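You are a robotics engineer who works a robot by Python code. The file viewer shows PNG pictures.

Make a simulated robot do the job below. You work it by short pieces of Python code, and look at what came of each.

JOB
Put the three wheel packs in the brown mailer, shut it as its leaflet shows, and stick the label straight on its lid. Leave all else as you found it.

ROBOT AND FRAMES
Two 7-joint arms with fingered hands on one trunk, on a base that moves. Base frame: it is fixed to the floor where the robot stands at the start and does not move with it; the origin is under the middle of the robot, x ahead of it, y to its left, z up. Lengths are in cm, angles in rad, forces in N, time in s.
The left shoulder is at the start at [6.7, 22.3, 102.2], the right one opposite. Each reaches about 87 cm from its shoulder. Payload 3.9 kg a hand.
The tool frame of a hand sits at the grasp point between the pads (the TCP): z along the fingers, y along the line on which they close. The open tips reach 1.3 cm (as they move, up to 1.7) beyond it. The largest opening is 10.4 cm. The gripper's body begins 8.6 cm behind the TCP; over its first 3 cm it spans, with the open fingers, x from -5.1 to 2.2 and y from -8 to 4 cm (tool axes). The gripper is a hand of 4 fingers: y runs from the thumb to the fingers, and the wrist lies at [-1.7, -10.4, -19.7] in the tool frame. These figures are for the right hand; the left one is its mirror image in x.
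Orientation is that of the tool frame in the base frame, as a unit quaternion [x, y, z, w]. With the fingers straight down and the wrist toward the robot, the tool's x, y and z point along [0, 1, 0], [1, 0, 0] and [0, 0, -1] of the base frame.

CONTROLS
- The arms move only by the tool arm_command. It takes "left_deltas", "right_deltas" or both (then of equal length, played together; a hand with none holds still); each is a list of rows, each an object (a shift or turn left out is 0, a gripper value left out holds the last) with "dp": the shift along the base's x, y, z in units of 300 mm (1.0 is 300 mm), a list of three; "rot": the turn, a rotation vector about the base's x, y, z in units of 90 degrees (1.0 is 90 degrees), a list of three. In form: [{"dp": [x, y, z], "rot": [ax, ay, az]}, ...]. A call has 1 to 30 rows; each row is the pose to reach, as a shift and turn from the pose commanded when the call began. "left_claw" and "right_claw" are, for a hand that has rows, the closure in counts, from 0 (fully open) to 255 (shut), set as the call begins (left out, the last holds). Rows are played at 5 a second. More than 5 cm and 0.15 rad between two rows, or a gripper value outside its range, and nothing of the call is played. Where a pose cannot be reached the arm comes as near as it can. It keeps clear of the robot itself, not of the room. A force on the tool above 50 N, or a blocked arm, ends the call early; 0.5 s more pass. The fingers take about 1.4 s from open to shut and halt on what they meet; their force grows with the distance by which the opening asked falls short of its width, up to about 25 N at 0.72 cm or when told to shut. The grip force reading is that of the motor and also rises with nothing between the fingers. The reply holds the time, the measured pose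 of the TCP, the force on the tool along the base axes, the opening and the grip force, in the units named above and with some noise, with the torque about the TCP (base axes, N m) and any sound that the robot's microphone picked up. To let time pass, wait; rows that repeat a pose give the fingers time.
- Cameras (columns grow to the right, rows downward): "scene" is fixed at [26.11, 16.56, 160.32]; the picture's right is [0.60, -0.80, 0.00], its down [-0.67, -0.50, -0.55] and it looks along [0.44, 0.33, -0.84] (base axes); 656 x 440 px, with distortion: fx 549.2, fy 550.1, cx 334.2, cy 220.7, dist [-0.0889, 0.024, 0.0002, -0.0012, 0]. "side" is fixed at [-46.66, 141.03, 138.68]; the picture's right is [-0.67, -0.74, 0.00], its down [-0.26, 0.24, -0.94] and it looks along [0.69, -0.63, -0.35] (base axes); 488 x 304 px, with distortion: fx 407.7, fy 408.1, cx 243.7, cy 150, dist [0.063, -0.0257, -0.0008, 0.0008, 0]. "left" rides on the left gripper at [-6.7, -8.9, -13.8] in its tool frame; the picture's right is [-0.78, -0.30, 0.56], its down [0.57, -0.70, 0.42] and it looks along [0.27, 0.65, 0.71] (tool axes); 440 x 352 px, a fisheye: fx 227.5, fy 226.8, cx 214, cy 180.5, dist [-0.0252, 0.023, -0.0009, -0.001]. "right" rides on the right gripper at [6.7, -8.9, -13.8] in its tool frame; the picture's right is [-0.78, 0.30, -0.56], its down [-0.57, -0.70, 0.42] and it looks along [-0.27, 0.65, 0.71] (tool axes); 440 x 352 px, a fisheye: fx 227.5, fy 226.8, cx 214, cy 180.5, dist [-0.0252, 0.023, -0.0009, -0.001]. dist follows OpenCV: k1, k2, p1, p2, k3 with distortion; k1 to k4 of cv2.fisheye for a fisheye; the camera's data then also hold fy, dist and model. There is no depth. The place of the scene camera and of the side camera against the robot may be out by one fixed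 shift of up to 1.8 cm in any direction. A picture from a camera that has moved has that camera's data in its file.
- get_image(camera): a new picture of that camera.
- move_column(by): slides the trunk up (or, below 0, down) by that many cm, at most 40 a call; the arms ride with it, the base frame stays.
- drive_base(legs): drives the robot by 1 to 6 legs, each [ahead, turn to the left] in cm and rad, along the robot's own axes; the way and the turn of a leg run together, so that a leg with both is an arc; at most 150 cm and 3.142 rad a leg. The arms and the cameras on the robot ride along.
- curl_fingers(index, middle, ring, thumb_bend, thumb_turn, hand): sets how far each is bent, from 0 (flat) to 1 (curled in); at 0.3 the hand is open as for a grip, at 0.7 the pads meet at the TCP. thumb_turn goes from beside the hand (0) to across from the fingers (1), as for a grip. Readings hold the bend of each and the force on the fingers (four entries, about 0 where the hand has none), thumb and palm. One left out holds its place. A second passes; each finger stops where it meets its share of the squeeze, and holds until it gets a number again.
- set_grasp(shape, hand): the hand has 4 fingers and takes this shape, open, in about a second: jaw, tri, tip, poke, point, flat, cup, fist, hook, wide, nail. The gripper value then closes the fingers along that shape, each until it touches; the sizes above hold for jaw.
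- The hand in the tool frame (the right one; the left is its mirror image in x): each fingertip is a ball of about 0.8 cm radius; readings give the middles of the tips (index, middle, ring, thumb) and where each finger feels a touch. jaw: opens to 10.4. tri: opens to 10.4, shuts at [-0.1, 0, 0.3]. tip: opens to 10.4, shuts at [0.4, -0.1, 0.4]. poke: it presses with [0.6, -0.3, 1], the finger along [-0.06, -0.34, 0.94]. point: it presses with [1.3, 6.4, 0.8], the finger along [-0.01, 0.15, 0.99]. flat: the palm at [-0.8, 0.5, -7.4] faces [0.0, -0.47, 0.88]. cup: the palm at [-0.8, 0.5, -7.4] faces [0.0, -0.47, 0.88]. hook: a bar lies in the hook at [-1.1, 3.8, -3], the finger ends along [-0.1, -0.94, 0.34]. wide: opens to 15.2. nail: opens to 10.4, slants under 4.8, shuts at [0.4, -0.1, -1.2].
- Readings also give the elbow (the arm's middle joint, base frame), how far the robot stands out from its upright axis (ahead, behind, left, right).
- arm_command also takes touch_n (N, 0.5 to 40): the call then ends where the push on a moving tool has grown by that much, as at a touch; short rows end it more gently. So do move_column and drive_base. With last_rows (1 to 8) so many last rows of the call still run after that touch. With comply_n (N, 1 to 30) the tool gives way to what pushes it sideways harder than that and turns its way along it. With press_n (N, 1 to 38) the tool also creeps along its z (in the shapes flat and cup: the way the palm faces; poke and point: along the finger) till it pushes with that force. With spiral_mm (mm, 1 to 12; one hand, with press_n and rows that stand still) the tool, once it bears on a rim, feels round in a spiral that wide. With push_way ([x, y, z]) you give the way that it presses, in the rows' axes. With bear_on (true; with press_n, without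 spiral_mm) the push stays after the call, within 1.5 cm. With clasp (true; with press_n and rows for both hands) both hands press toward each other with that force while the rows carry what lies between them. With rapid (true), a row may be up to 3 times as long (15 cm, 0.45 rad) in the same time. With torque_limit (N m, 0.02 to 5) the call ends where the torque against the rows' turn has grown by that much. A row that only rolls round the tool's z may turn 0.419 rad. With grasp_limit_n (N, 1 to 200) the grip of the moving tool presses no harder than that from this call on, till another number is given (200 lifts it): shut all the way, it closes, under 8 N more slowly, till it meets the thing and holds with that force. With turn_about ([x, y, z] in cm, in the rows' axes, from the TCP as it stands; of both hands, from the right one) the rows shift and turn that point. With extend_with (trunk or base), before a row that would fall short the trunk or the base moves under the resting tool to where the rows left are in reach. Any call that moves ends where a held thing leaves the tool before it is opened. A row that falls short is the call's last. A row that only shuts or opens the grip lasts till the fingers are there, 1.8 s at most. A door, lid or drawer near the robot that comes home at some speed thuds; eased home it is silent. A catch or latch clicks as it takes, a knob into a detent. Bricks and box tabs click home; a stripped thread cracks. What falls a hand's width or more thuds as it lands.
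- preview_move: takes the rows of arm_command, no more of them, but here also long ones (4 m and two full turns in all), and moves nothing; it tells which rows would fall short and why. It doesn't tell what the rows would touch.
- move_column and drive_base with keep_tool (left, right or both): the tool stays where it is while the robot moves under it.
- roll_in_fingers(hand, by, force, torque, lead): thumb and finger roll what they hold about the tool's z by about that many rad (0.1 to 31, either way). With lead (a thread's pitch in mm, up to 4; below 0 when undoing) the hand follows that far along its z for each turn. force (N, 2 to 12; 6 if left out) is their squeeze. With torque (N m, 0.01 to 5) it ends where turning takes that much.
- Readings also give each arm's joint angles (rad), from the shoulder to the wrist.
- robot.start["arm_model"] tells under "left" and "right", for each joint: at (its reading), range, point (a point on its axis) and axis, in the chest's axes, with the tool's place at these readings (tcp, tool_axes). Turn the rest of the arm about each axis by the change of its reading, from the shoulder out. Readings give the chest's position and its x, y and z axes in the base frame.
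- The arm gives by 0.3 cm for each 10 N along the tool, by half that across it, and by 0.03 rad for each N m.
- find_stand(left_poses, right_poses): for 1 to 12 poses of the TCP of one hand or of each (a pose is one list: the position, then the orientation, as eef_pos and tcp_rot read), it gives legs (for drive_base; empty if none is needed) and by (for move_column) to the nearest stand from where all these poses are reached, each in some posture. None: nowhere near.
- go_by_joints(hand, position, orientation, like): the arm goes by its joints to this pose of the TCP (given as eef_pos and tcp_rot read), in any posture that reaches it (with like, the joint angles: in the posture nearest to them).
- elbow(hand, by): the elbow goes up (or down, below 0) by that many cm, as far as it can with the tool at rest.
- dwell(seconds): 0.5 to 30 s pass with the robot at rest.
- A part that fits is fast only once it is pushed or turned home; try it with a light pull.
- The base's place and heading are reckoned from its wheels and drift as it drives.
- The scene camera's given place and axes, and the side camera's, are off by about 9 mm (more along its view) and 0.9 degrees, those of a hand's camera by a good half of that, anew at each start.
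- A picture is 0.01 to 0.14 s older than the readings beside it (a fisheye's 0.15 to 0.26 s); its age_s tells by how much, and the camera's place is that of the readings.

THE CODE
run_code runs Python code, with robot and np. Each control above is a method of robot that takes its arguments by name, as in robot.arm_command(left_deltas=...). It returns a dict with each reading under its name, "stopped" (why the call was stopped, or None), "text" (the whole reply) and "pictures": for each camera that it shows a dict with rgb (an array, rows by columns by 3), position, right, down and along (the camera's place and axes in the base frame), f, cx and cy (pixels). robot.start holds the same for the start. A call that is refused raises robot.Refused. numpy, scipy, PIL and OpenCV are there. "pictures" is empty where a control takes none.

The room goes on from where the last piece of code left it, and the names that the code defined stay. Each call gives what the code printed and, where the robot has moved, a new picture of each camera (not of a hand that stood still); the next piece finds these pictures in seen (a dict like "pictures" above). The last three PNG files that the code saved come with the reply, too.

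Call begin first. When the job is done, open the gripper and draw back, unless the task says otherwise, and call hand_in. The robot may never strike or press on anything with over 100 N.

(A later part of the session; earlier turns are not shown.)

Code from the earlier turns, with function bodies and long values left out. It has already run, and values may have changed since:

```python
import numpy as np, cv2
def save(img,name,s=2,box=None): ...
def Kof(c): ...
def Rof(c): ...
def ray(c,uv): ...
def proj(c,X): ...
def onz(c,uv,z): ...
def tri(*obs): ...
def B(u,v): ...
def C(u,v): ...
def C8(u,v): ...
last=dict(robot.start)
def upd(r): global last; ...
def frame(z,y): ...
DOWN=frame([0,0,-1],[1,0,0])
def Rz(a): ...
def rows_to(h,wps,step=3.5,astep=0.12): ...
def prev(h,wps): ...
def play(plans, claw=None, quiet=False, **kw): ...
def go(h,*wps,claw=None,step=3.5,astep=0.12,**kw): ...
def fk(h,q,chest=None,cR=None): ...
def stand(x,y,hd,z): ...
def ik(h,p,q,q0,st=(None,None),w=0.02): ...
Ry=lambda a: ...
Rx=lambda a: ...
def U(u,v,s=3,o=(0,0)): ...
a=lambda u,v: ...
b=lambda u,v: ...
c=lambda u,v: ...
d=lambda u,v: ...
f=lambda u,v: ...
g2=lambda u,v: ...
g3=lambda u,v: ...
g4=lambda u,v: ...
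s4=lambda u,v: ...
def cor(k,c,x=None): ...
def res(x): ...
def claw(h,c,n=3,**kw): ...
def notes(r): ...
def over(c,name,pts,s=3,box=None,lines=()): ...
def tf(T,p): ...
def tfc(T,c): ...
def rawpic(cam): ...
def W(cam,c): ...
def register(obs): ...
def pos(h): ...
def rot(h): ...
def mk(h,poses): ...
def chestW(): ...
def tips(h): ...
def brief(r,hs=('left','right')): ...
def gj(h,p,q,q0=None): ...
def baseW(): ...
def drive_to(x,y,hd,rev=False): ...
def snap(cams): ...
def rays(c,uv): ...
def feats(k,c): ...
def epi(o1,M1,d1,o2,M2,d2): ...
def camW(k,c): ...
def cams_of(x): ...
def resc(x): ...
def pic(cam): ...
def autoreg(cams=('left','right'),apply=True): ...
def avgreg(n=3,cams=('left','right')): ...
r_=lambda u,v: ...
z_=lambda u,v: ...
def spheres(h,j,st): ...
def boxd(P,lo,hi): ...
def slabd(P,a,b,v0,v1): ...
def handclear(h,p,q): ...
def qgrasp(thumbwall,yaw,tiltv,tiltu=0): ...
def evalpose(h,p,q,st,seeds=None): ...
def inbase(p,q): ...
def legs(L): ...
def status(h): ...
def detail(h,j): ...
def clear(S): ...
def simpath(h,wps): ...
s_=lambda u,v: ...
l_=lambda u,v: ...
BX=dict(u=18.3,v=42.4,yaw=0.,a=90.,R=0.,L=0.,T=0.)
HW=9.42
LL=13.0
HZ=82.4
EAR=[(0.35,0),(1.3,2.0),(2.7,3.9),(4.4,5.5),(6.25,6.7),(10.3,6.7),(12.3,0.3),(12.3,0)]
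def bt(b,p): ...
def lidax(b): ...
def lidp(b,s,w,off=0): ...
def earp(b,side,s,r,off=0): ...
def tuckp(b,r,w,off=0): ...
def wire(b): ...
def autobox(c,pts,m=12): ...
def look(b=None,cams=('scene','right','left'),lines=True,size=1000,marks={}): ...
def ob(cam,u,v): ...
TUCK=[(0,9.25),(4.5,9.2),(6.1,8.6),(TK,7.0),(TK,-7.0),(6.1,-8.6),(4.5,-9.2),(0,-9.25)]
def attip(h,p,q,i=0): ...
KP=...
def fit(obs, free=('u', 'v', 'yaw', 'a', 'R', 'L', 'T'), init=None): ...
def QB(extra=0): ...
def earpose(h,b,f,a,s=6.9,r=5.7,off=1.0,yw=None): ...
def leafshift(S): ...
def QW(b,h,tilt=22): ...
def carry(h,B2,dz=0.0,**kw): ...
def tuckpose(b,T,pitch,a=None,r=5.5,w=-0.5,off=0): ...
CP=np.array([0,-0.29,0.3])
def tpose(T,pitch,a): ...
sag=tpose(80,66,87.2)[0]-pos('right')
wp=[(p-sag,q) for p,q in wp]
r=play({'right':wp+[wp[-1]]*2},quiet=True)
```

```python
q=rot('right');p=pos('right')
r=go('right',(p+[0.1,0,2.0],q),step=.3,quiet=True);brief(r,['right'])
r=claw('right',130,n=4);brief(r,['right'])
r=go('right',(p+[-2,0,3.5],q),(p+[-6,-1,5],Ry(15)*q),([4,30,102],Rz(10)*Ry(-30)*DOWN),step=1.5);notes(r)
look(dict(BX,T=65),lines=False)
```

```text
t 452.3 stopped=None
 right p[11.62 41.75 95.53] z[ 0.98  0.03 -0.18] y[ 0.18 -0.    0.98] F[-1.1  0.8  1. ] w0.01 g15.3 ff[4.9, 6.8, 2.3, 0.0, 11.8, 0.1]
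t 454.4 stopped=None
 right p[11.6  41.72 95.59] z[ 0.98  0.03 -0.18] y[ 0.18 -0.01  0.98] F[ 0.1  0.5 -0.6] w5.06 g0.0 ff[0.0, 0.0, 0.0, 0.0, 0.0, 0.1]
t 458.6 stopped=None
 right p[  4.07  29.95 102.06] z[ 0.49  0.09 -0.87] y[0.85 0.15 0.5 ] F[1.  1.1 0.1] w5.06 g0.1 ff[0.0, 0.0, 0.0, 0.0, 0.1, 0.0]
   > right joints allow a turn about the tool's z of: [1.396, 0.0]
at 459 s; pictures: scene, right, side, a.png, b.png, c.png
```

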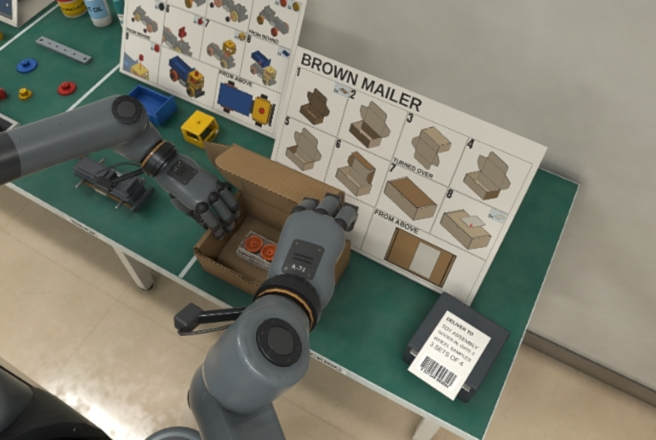

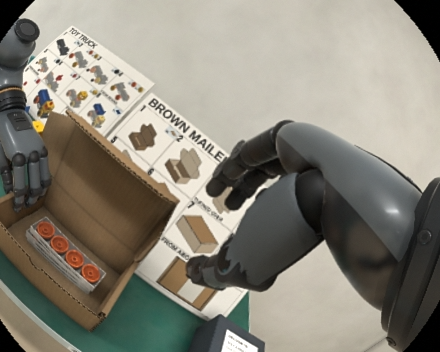

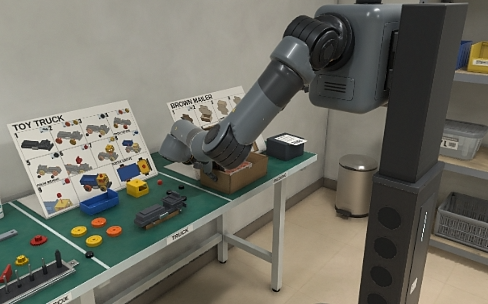

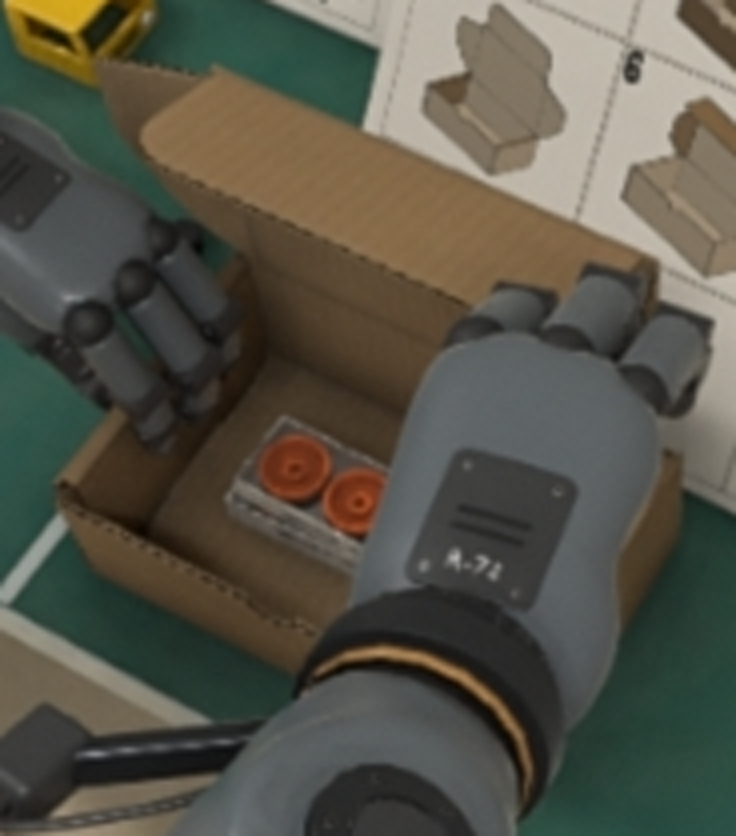

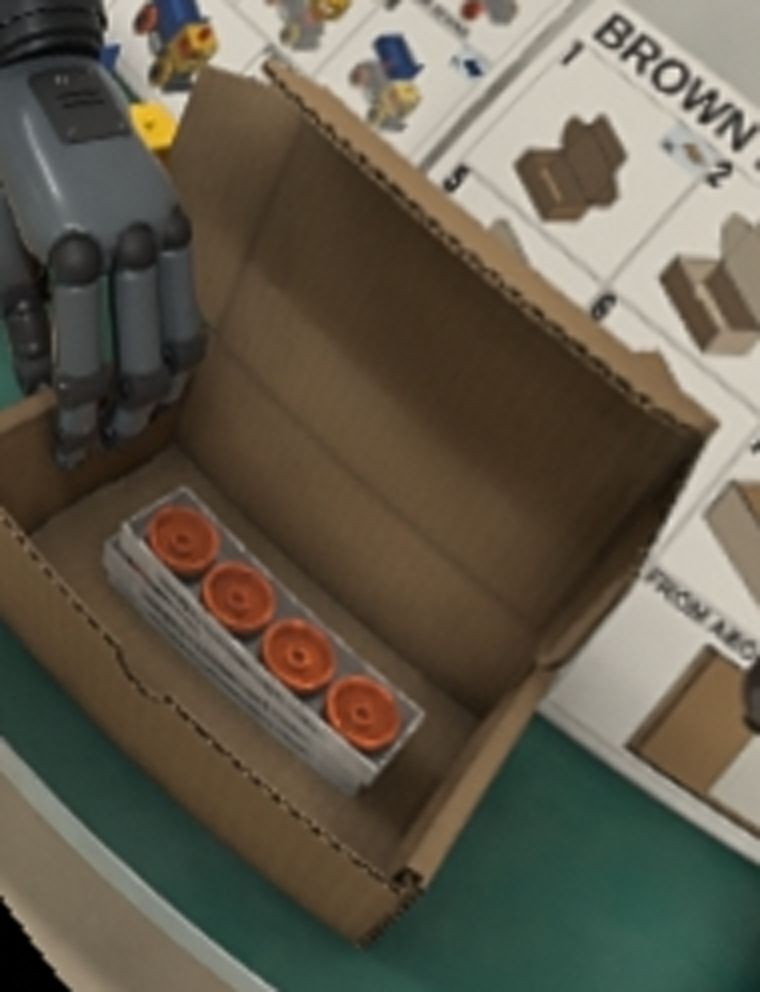

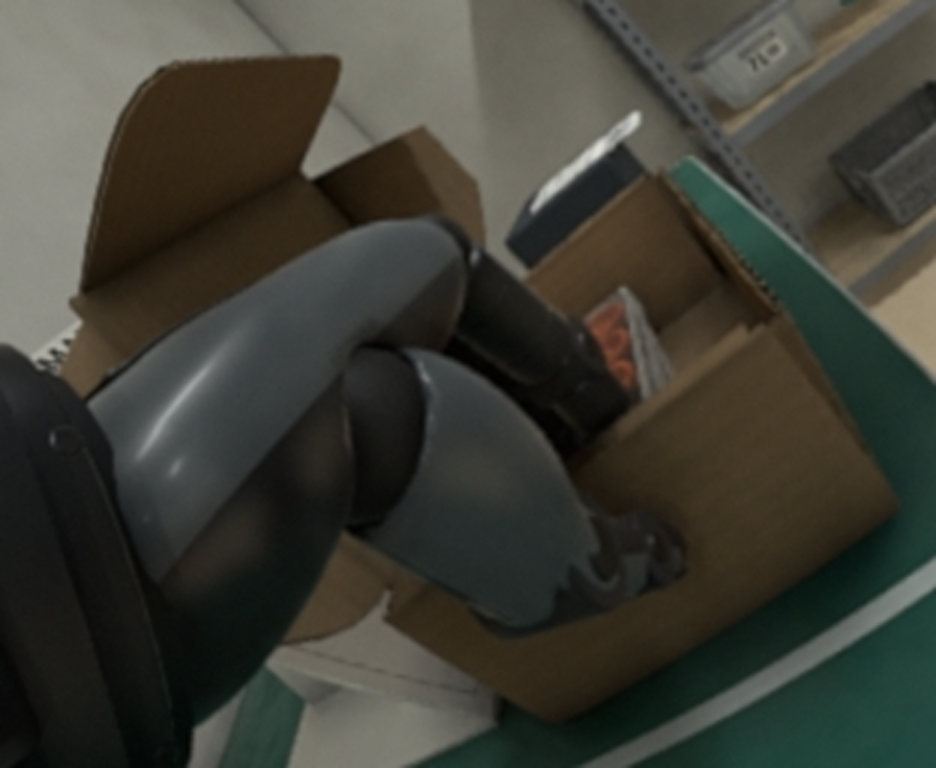

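```python
import inspect
print(BX)
look(BX,lines=False)
```

```text
{'u': 17.38, 'v': 42.42, 'yaw': 1.77, 'a': 87.17, 'R': 81.16, 'L': -1.04, 'T': 2}
at 459 s; pictures: a.png, b.png, c.png
```

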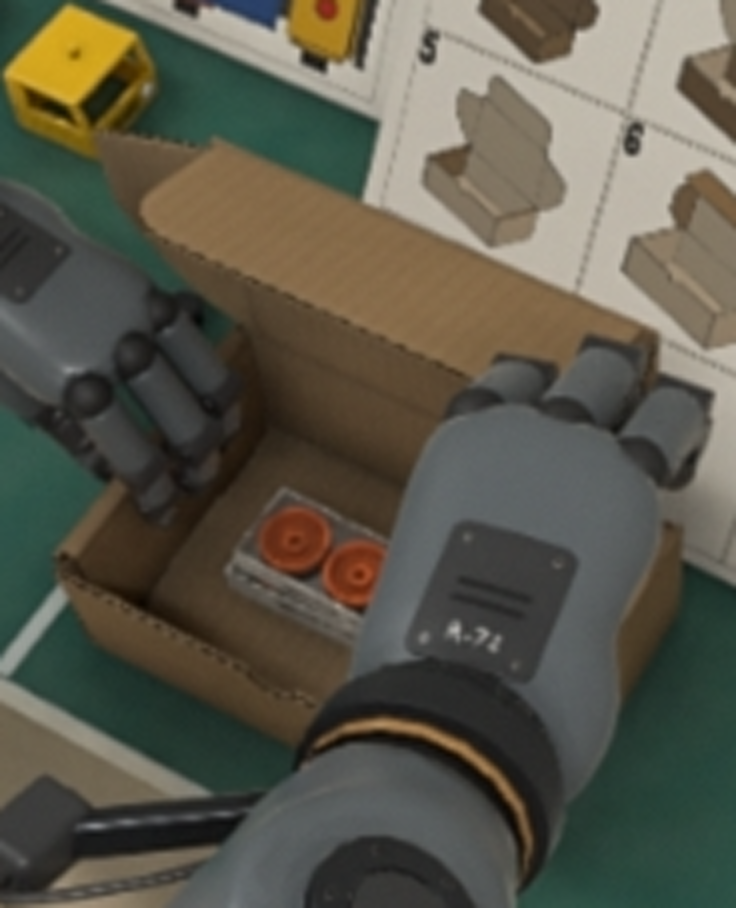

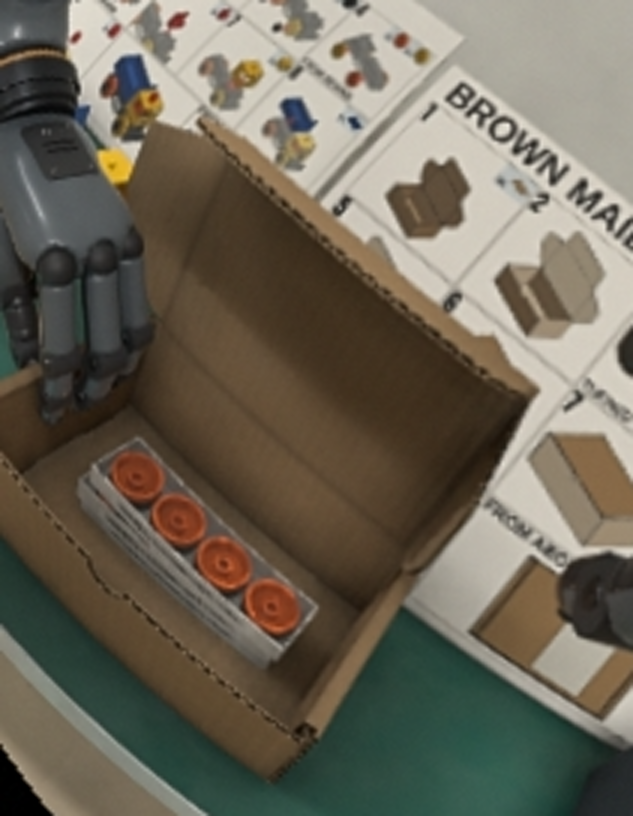

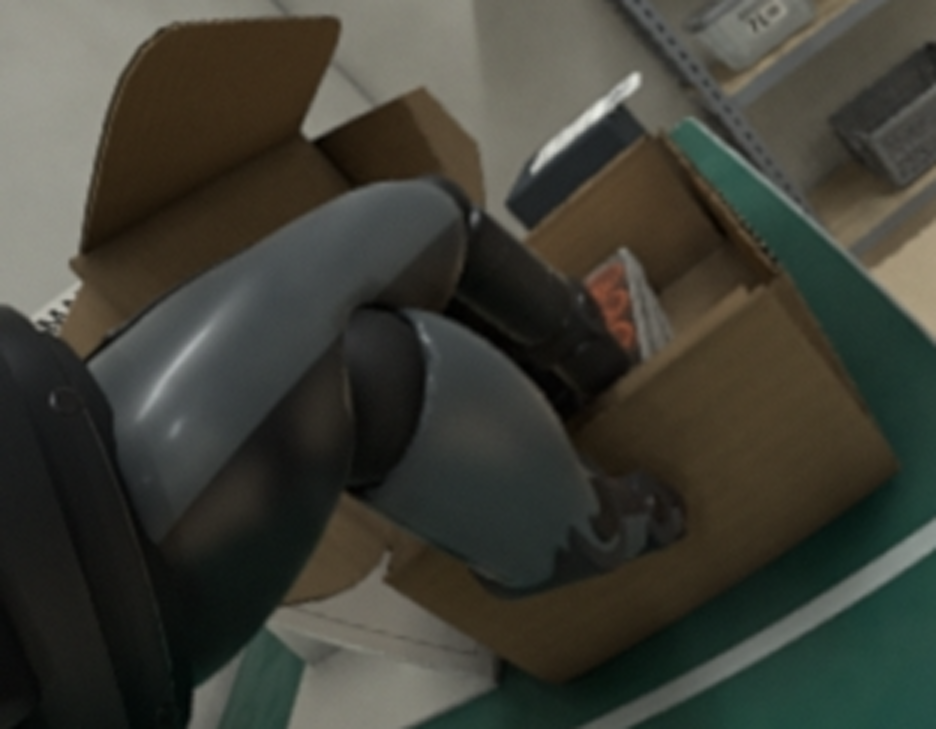

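```python
print(KP.keys()); 
for k in ('KL','KR','TL','TR','R1','R2','L1','L2'):
    try: print(k, KP[k](dict(BX,T=75)).round(1))
    except Exception as e: print(e)
status('right');status('left')
print(last['right_fingertips'], last['left_fingertips'])
BX['T']=75
look(BX,lines=True)
```

```text
dict_keys(['FLt', 'FRt', 'FLb', 'FRb', 'BLt', 'BRt', 'BLb', 'BRb', 'TL', 'TR', 'R1', 'R2', 'L1', 'L2', 'KL', 'KR'])
KL [10.5 50.8 96.7]
KR [11.  33.6 96.7]
TL [16.4 51.9 95.4]
TR [17.  32.9 95.4]
R1 [10.6 31.8 92.4]
R2 [10.8 31.8 88.3]
L1 [16.5 58.5 92.7]
L2 [16.7 58.5 88.6]
right j [-0.29  0.83 -0.7   2.51 -0.55 -0.91  1.04] elbow [-38.   1. 107.] {'wall': 48.5, 'leaf': 24.3, 'strut': 26.5, 'leaf2': 47.7, 'table': 25.7, 'lid': 10.4, 'printer': 21.6} chest z 127.94
left j [ 0.29  0.66 -0.56  1.52  1.75 -1.12 -1.44] elbow [-19.  81. 106.] {'wall': 39.8, 'leaf': 8.5, 'strut': 20.2, 'leaf2': 25.6, 'table': 4.6, 'lid': 2.7, 'printer': 31.1} chest z 127.94
[[1.05, 3.26, 0.45], [-1.16, 3.29, 0.39], [-3.2, 3.4, 0.02], [0.01, -3.61, 0.31]] [[-0.76, 0.95, 0.37], [1.06, 0.92, 0.46], [3.03, 0.94, -0.2], [0.0, -1.2, 0.27]]
at 459 s; pictures: a.png, b.png, c.png
```

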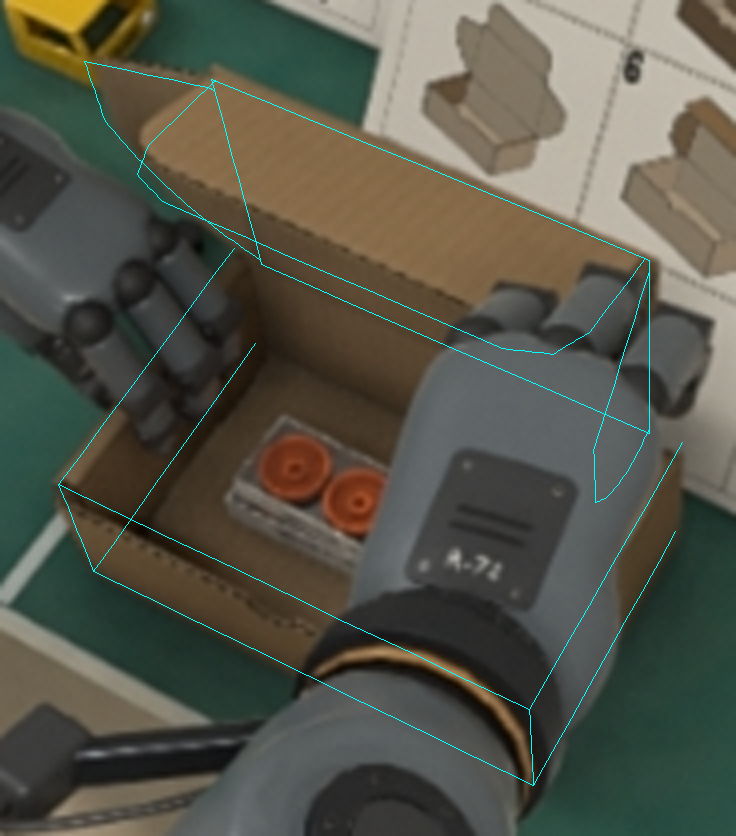

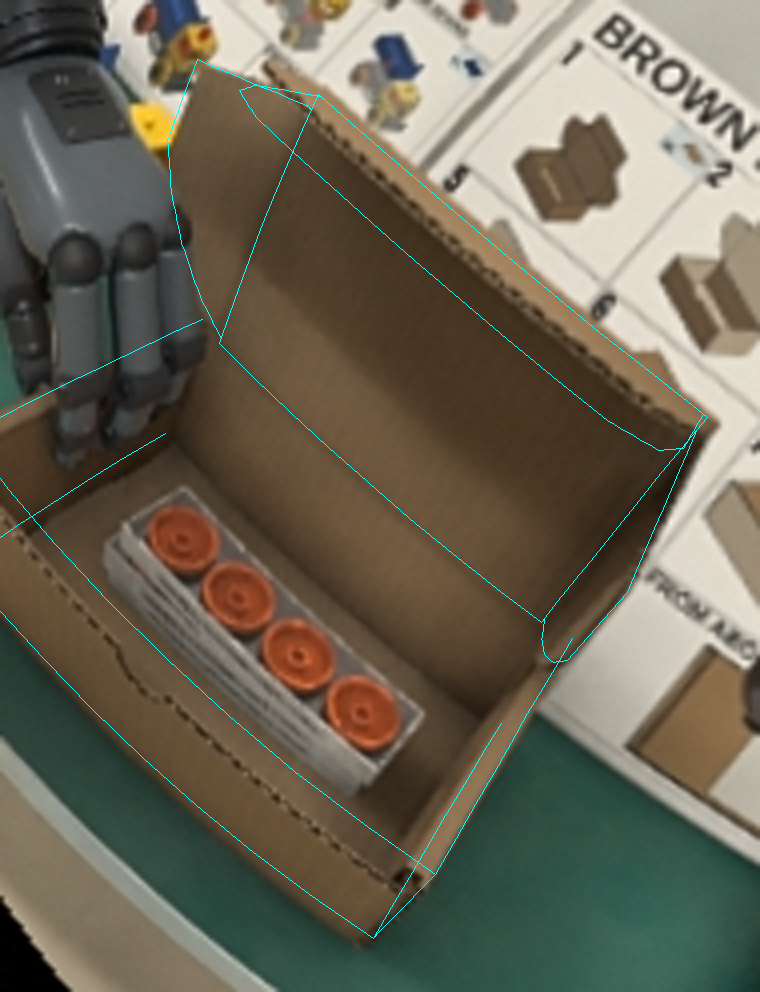

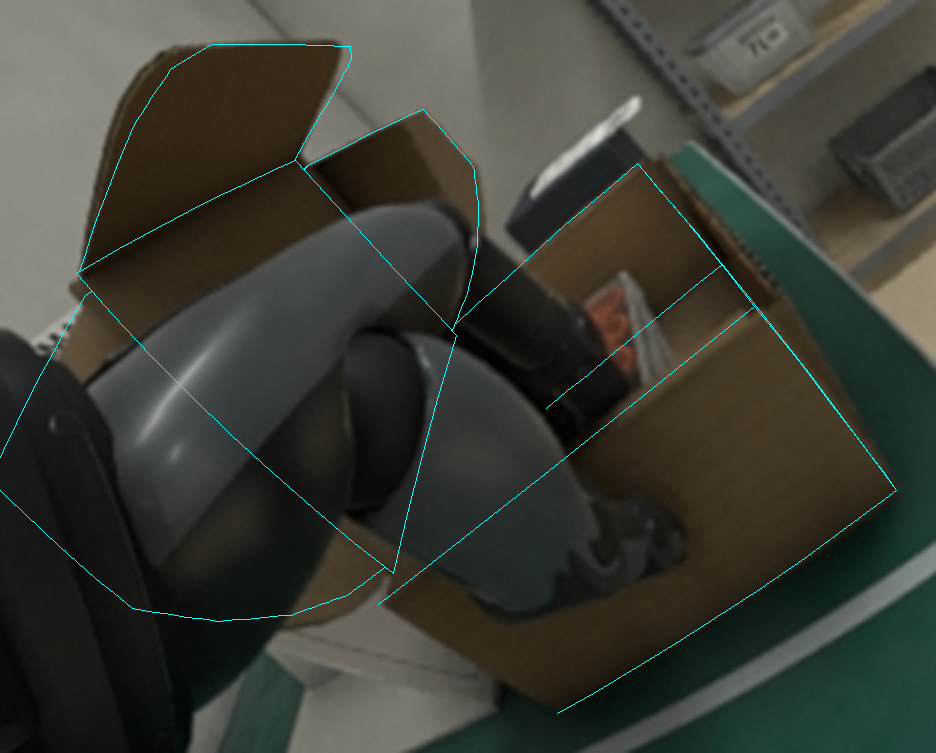

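```python
fit({'right':{'KL':(267,62)},'left':{'KR':(341,43),'KL':(165,50)},'scene':{'KL':(143,135),'TL':(216,72)}},free=('a','T'))
print(TUCK,EAR,HW,LL,HZ)
qT=Rz(BX['yaw'])*Ry(-10)*DOWN
prev('right',[((10,38,104),qT),((15.5,41,101),qT),((16.5,41,91),qT)])
simpath('right',[((10,38,104),qT),((15.5,41,101),qT),((16.5,41,91),qT)])
```

```text
{'u': 17.38, 'v': 42.42, 'yaw': 1.77, 'a': 86.83, 'R': 81.16, 'L': -1.04, 'T': 64.78} px {'rKL': 2.8, 'lKR': 2.8, 'lKL': 7.4, 'sKL': 4.8, 'sTL': 2.8}
[(0, 9.25), (4.5, 9.2), (6.1, 8.6), (6.8, 7.0), (6.8, -7.0), (6.1, -8.6), (4.5, -9.2), (0, -9.25)] [(0.35, 0), (1.3, 2.0), (2.7, 3.9), (4.4, 5.5), (6.25, 6.7), (10.3, 6.7), (12.3, 0.3), (12.3, 0)] 9.42 13.0 82.4
every row is in reach
right fingertips at the last pose, as now bent (base frame): [[65.0, 50.3, 91.1], [65.3, 48.2, 91.1], [65.6, 46.1, 91.5], [58.5, 48.2, 90.0]]
[  6.   32.6 102.7] e0.0 [-0.21  0.4  -0.71  2.46 -0.43 -1.17  0.64] [-36.  11. 101.] {'wall': 46.0, 'leaf': 22.4, 'strut': 24.4}
[  8.   35.3 103.4] e0.0 [-0.02  0.24 -0.73  2.36 -0.38 -1.42  0.61] [-30.  16.  99.] {'wall': 43.6, 'leaf': 20.4, 'strut': 21.6}
[ 10.  38. 104.] e0.0 [ 0.15  0.1  -0.71  2.22 -0.35 -1.62  0.61] [-25.  20. 100.] {'wall': 41.3, 'leaf': 18.5, 'strut': 19.0}
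[ 12.8  39.5 102.5] e0.0 [ 0.21  0.08 -0.69  2.1  -0.33 -1.56  0.64] [-23.  20. 100.] {'wall': 38.5, 'leaf': 15.4, 'strut': 15.6}
[ 15.5  41.  101. ] e0.0 [ 0.26  0.06 -0.68  1.97 -0.32 -1.49  0.67] [-22.  21. 101.] {'wall': 35.8, 'leaf': 12.2, 'strut': 12.4}
[15.8 41.  97.7] e0.0 [ 0.22  0.08 -0.7   1.91 -0.33 -1.4   0.71] [-23.  21. 100.] {'wall': 35.5, 'leaf': 10.3, 'strut': 10.4}
[16.2 41.  94.3] e0.0 [ 0.19  0.09 -0.71  1.85 -0.35 -1.31  0.75] [-24.  20. 100.] {'wall': 35.1, 'leaf': 8.3, 'strut': 9.1}
[16.5 41.  91. ] e0.0 [ 0.17  0.11 -0.72  1.77 -0.37 -1.22  0.79] [-24.  20. 100.] {'wall': 34.8, 'leaf': 6.3, 'strut': 8.8}
at 459 s; pictures: scene, side
```

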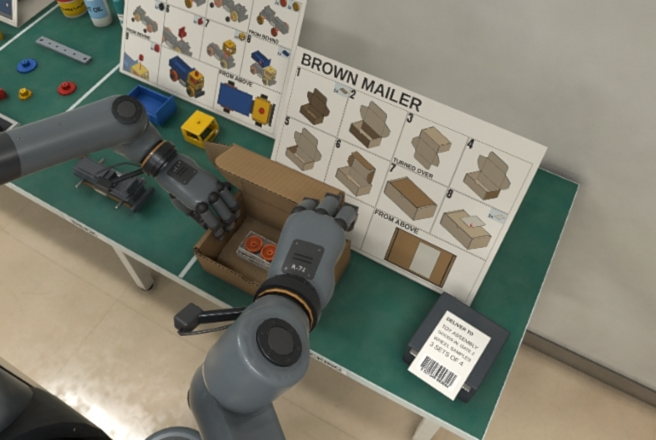

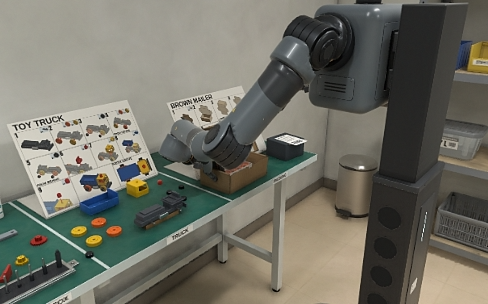

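```python
go('right',((10,38,104),qT),((15.0,41,103),qT),claw=120)
print(last['right_fingertips'])
def thumbpose(T,a=87.5,r=None,off=1.05,w=-1.0,q=None):
    r=np.interp(T,[65,145],[5.8,4.7]) if r is None else r
    return attip('right',tuckp(dict(BX,T=T,a=a),r,w,off),qT if q is None else q,3)
for T in (65,80,95,110,125,143): 
    p,q=thumbpose(T);print(T,p.round(2),(p+q.apply(last['right_fingertips'])).round(1).tolist())
go('right',thumbpose(65,a=86.8,off=1.9))
look(BX,lines=False)
```

```text
t 460.5 stopped=None
 right p[ 15.13  40.99 103.09] z[ 0.17  0.   -0.98] y[0.98 0.04 0.17] F[ 0.5  0.4 -1. ] w5.45 g0.1 ff[0.0, 0.0, 0.0, 0.0, 0.0, 0.0]
[[0.96, 3.47, 0.47], [-1.1, 3.46, 0.39], [-3.29, 3.49, -0.04], [0.02, -3.61, 0.37]]
65 [15.38 41.34 99.57] [[18.8, 42.4, 99.7], [18.9, 40.3, 99.8], [18.9, 38.2, 100.2], [11.9, 41.2, 98.6]]
80 [14.93 41.32 98.15] [[18.4, 42.4, 98.3], [18.4, 40.3, 98.4], [18.5, 38.1, 98.8], [11.4, 41.2, 97.2]]
95 [14.86 41.32 96.72] [[18.3, 42.4, 96.9], [18.4, 40.3, 96.9], [18.4, 38.1, 97.4], [11.4, 41.2, 95.7]]
110 [15.15 41.33 95.37] [[18.6, 42.4, 95.5], [18.7, 40.3, 95.6], [18.7, 38.1, 96.0], [11.7, 41.2, 94.4]]
125 [15.75 41.35 94.18] [[19.2, 42.4, 94.3], [19.3, 40.4, 94.4], [19.3, 38.2, 94.8], [12.3, 41.3, 93.2]]
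143 [16.79 41.38 93.08] [[20.3, 42.4, 93.2], [20.3, 40.4, 93.3], [20.3, 38.2, 93.7], [13.3, 41.3, 92.1]]
t 461.0 stopped=None
 right p[ 15.45  41.37 100.32] z[ 0.17  0.01 -0.98] y[0.98 0.02 0.17] F[ 0.3 -0.2 -1.4] w5.45 g0.0 ff[0.1, 0.0, 0.1, 0.0, 0.1, 0.0]
at 461 s; pictures: scene, right, side, a.png, b.png, c.png
```

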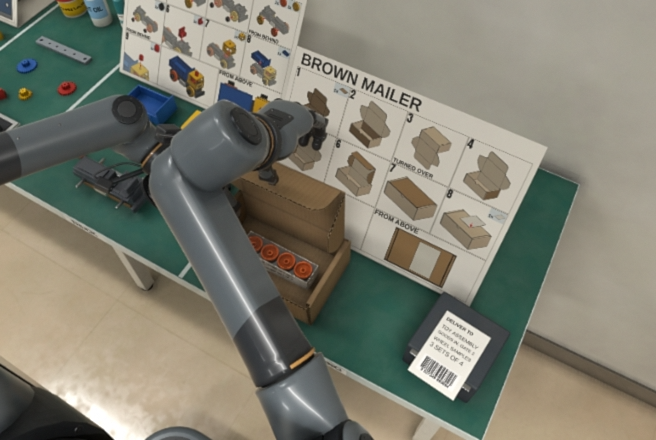

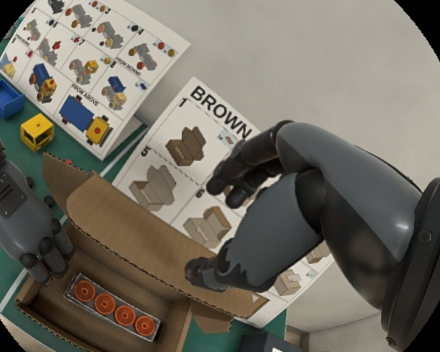

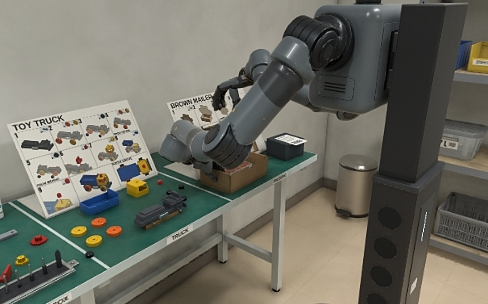

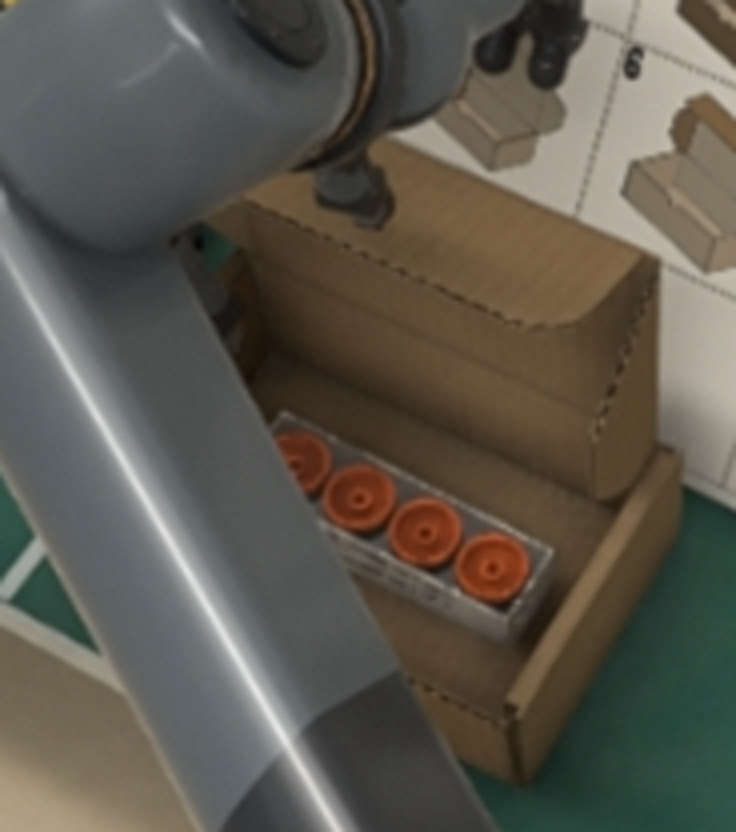

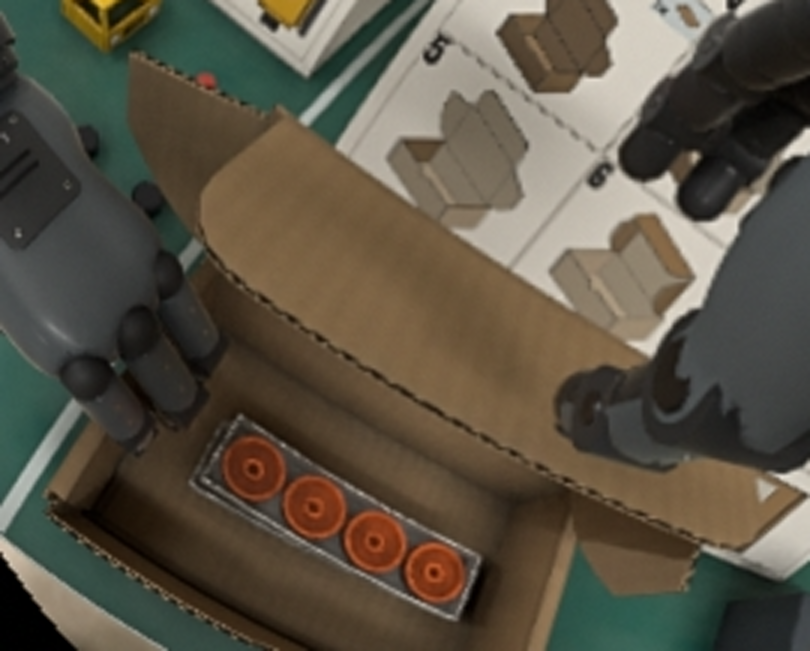

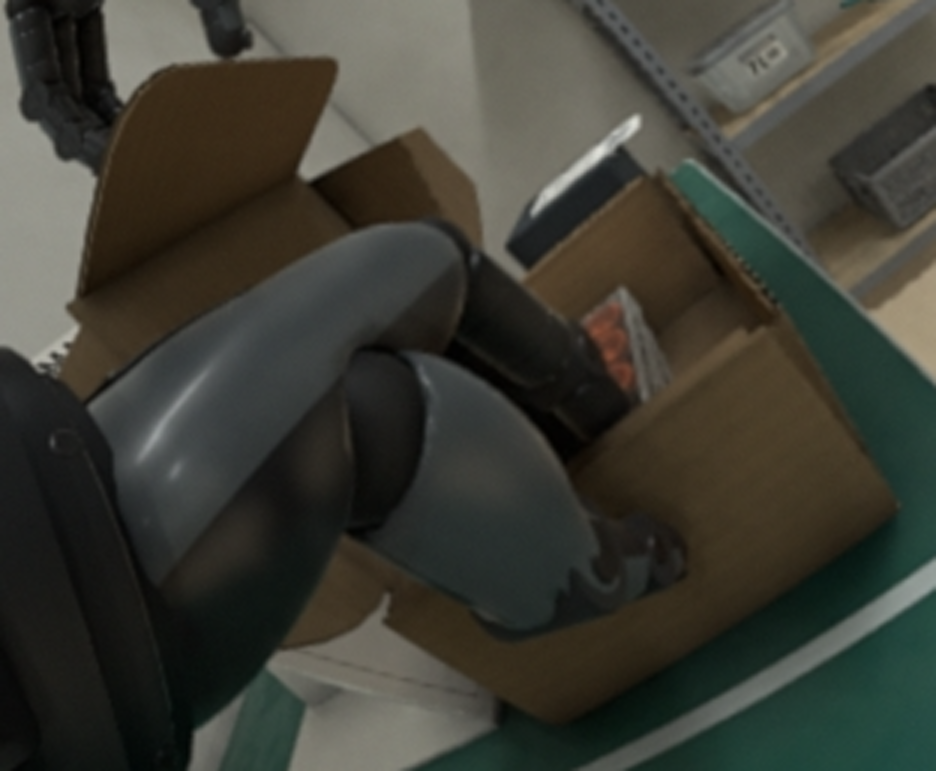

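```python
r=go('right',*[thumbpose(T) for T in (65,72,80,88,96,104,110)],step=0.6);notes(r)
look(dict(BX,T=110),lines=True)
```

```text
t 464.0 stopped=None
 right p[15.19 41.36 95.4 ] z[ 0.17  0.   -0.98] y[0.98 0.04 0.17] F[-1.8  0.1  3. ] w5.50 g0.1 ff[0.1, 0.0, 0.1, 0.0, 3.4, 0.0]
   > right joints allow a turn about the tool's z of: [0.873, -4.363]
at 464 s; pictures: scene, right, side, a.png, b.png, c.png
```

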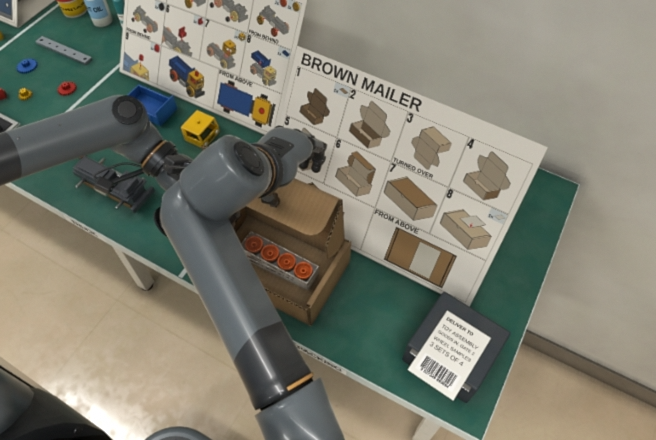

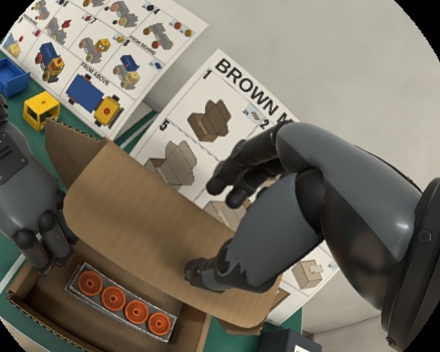

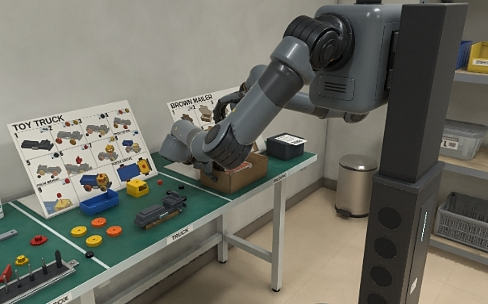

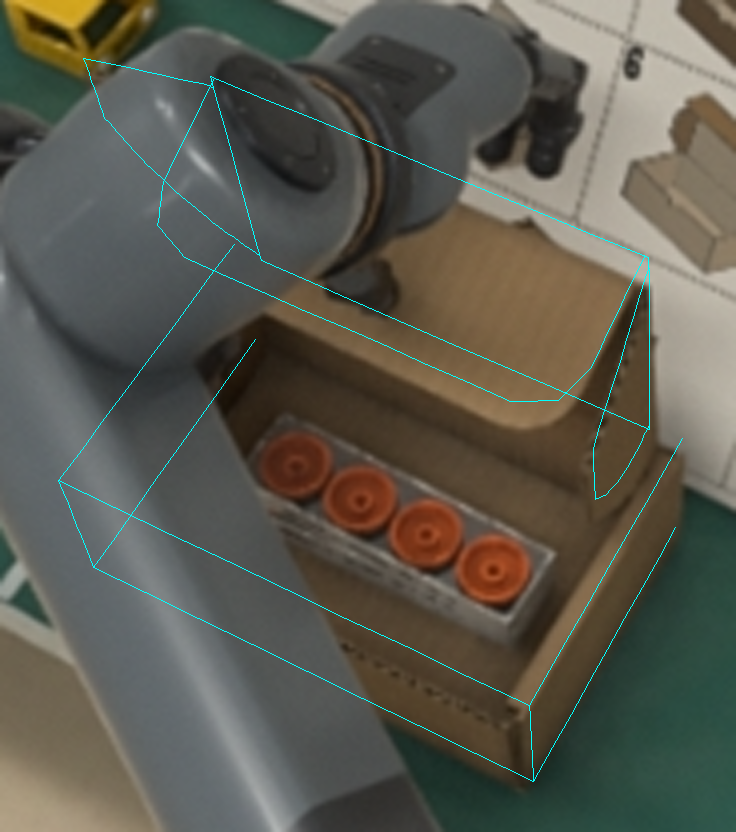

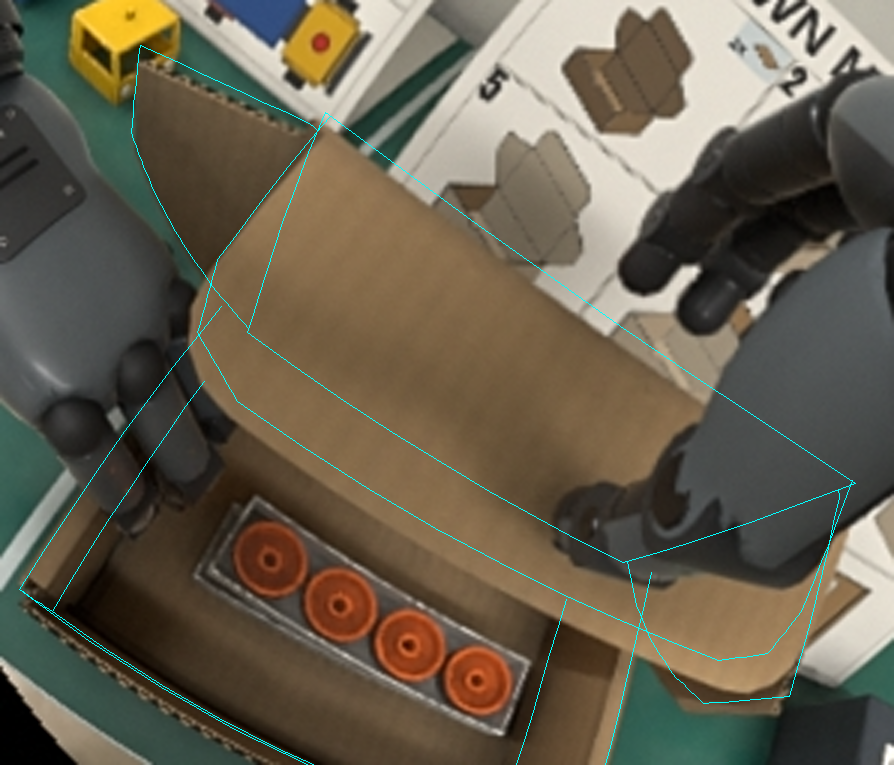

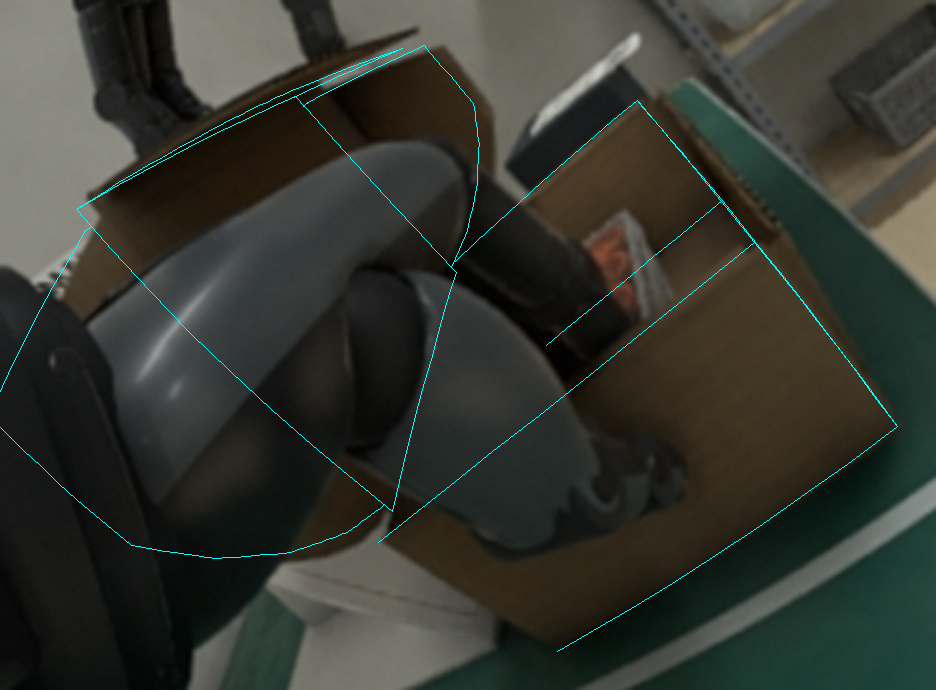

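```python
r=go('right',*[thumbpose(T) for T in (117,124,131,137,143)],step=0.6);notes(r)
look(dict(BX,T=140),lines=True)
```

```text
t 465.9 stopped=None
 right p[16.7  41.46 93.13] z[ 0.17  0.   -0.99] y[0.99 0.03 0.17] F[-2.  -1.4  7.9] w5.55 g0.1 ff[0.0, 0.1, 0.0, 0.1, 6.9, 0.0]
   > right joints allow a turn about the tool's z of: [0.873, -4.363]
at 466 s; pictures: scene, right, side, a.png, b.png, c.png
```

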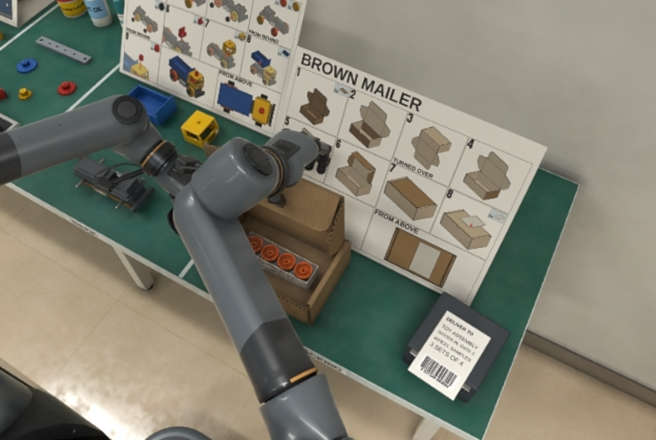

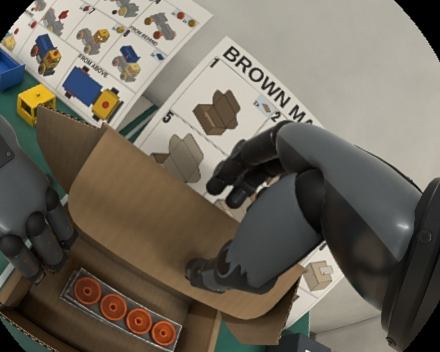

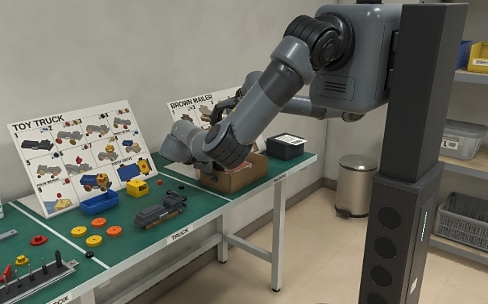

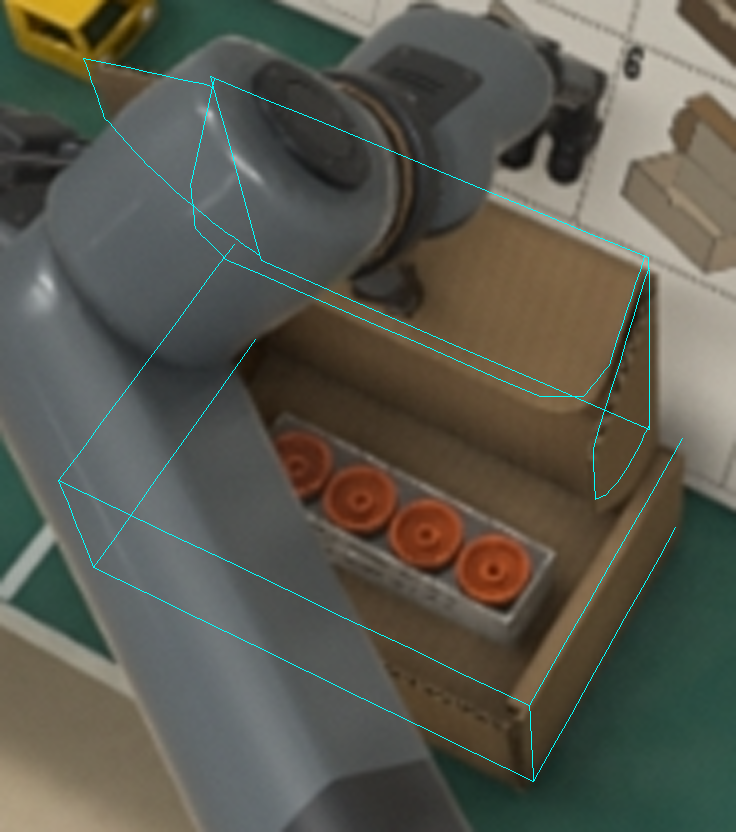

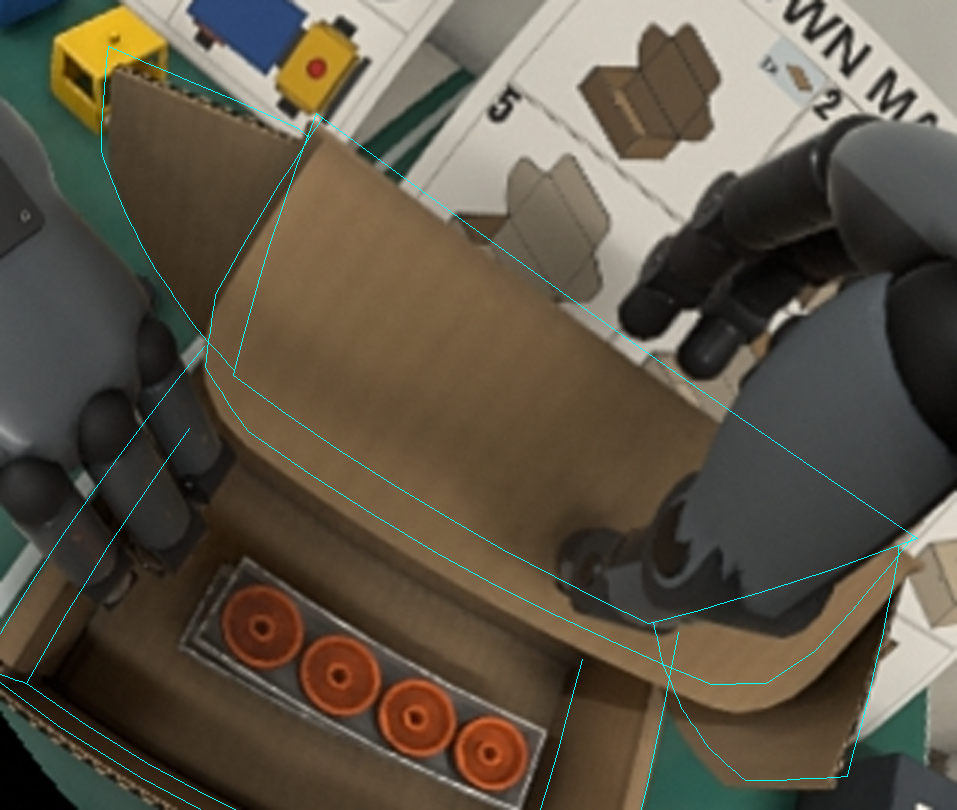

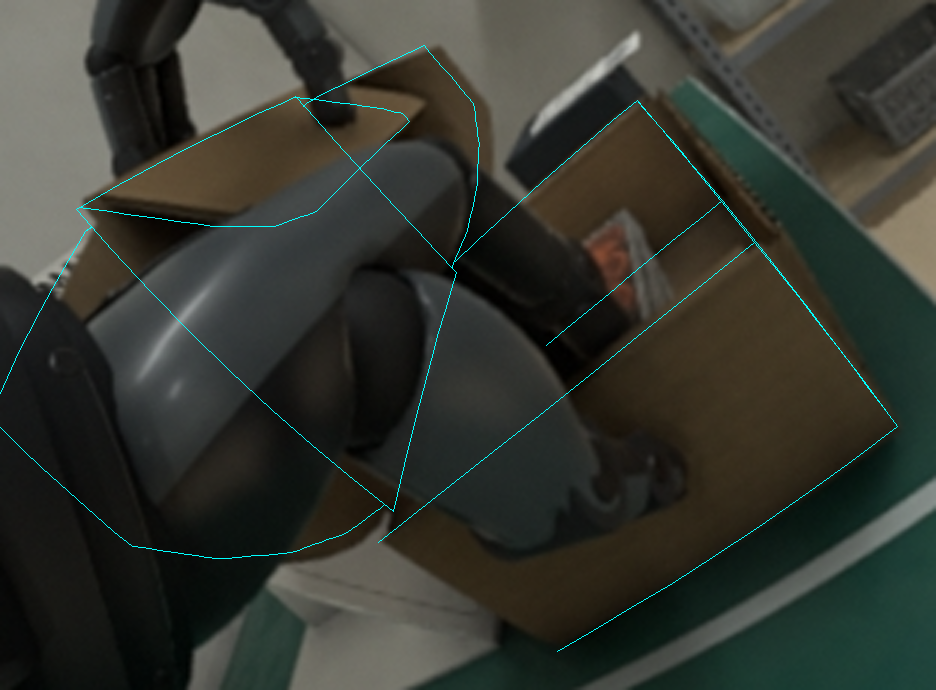

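```python
fit({'right':{'TL':(318,130),'L1':(113,70),'R1':(833,786)},'left':{'TL':(88,200),'R1':(440,47),'KR':(420,99)},'scene':{'TR':(649,268)}},free=('a','T','R','L'),init=dict(T=130))
look(BX,lines=True)
```

```text
{'u': 17.38, 'v': 42.42, 'yaw': 1.77, 'a': 84.64, 'R': 82.85, 'L': -5.27, 'T': 133.99} px {'rTL': 6.9, 'rL1': 8.6, 'rR1': 1.0, 'lTL': 2.2, 'lR1': 2.7, 'lKR': 3.2, 'sTR': 1.1}
at 466 s; pictures: a.png, b.png, c.png
```

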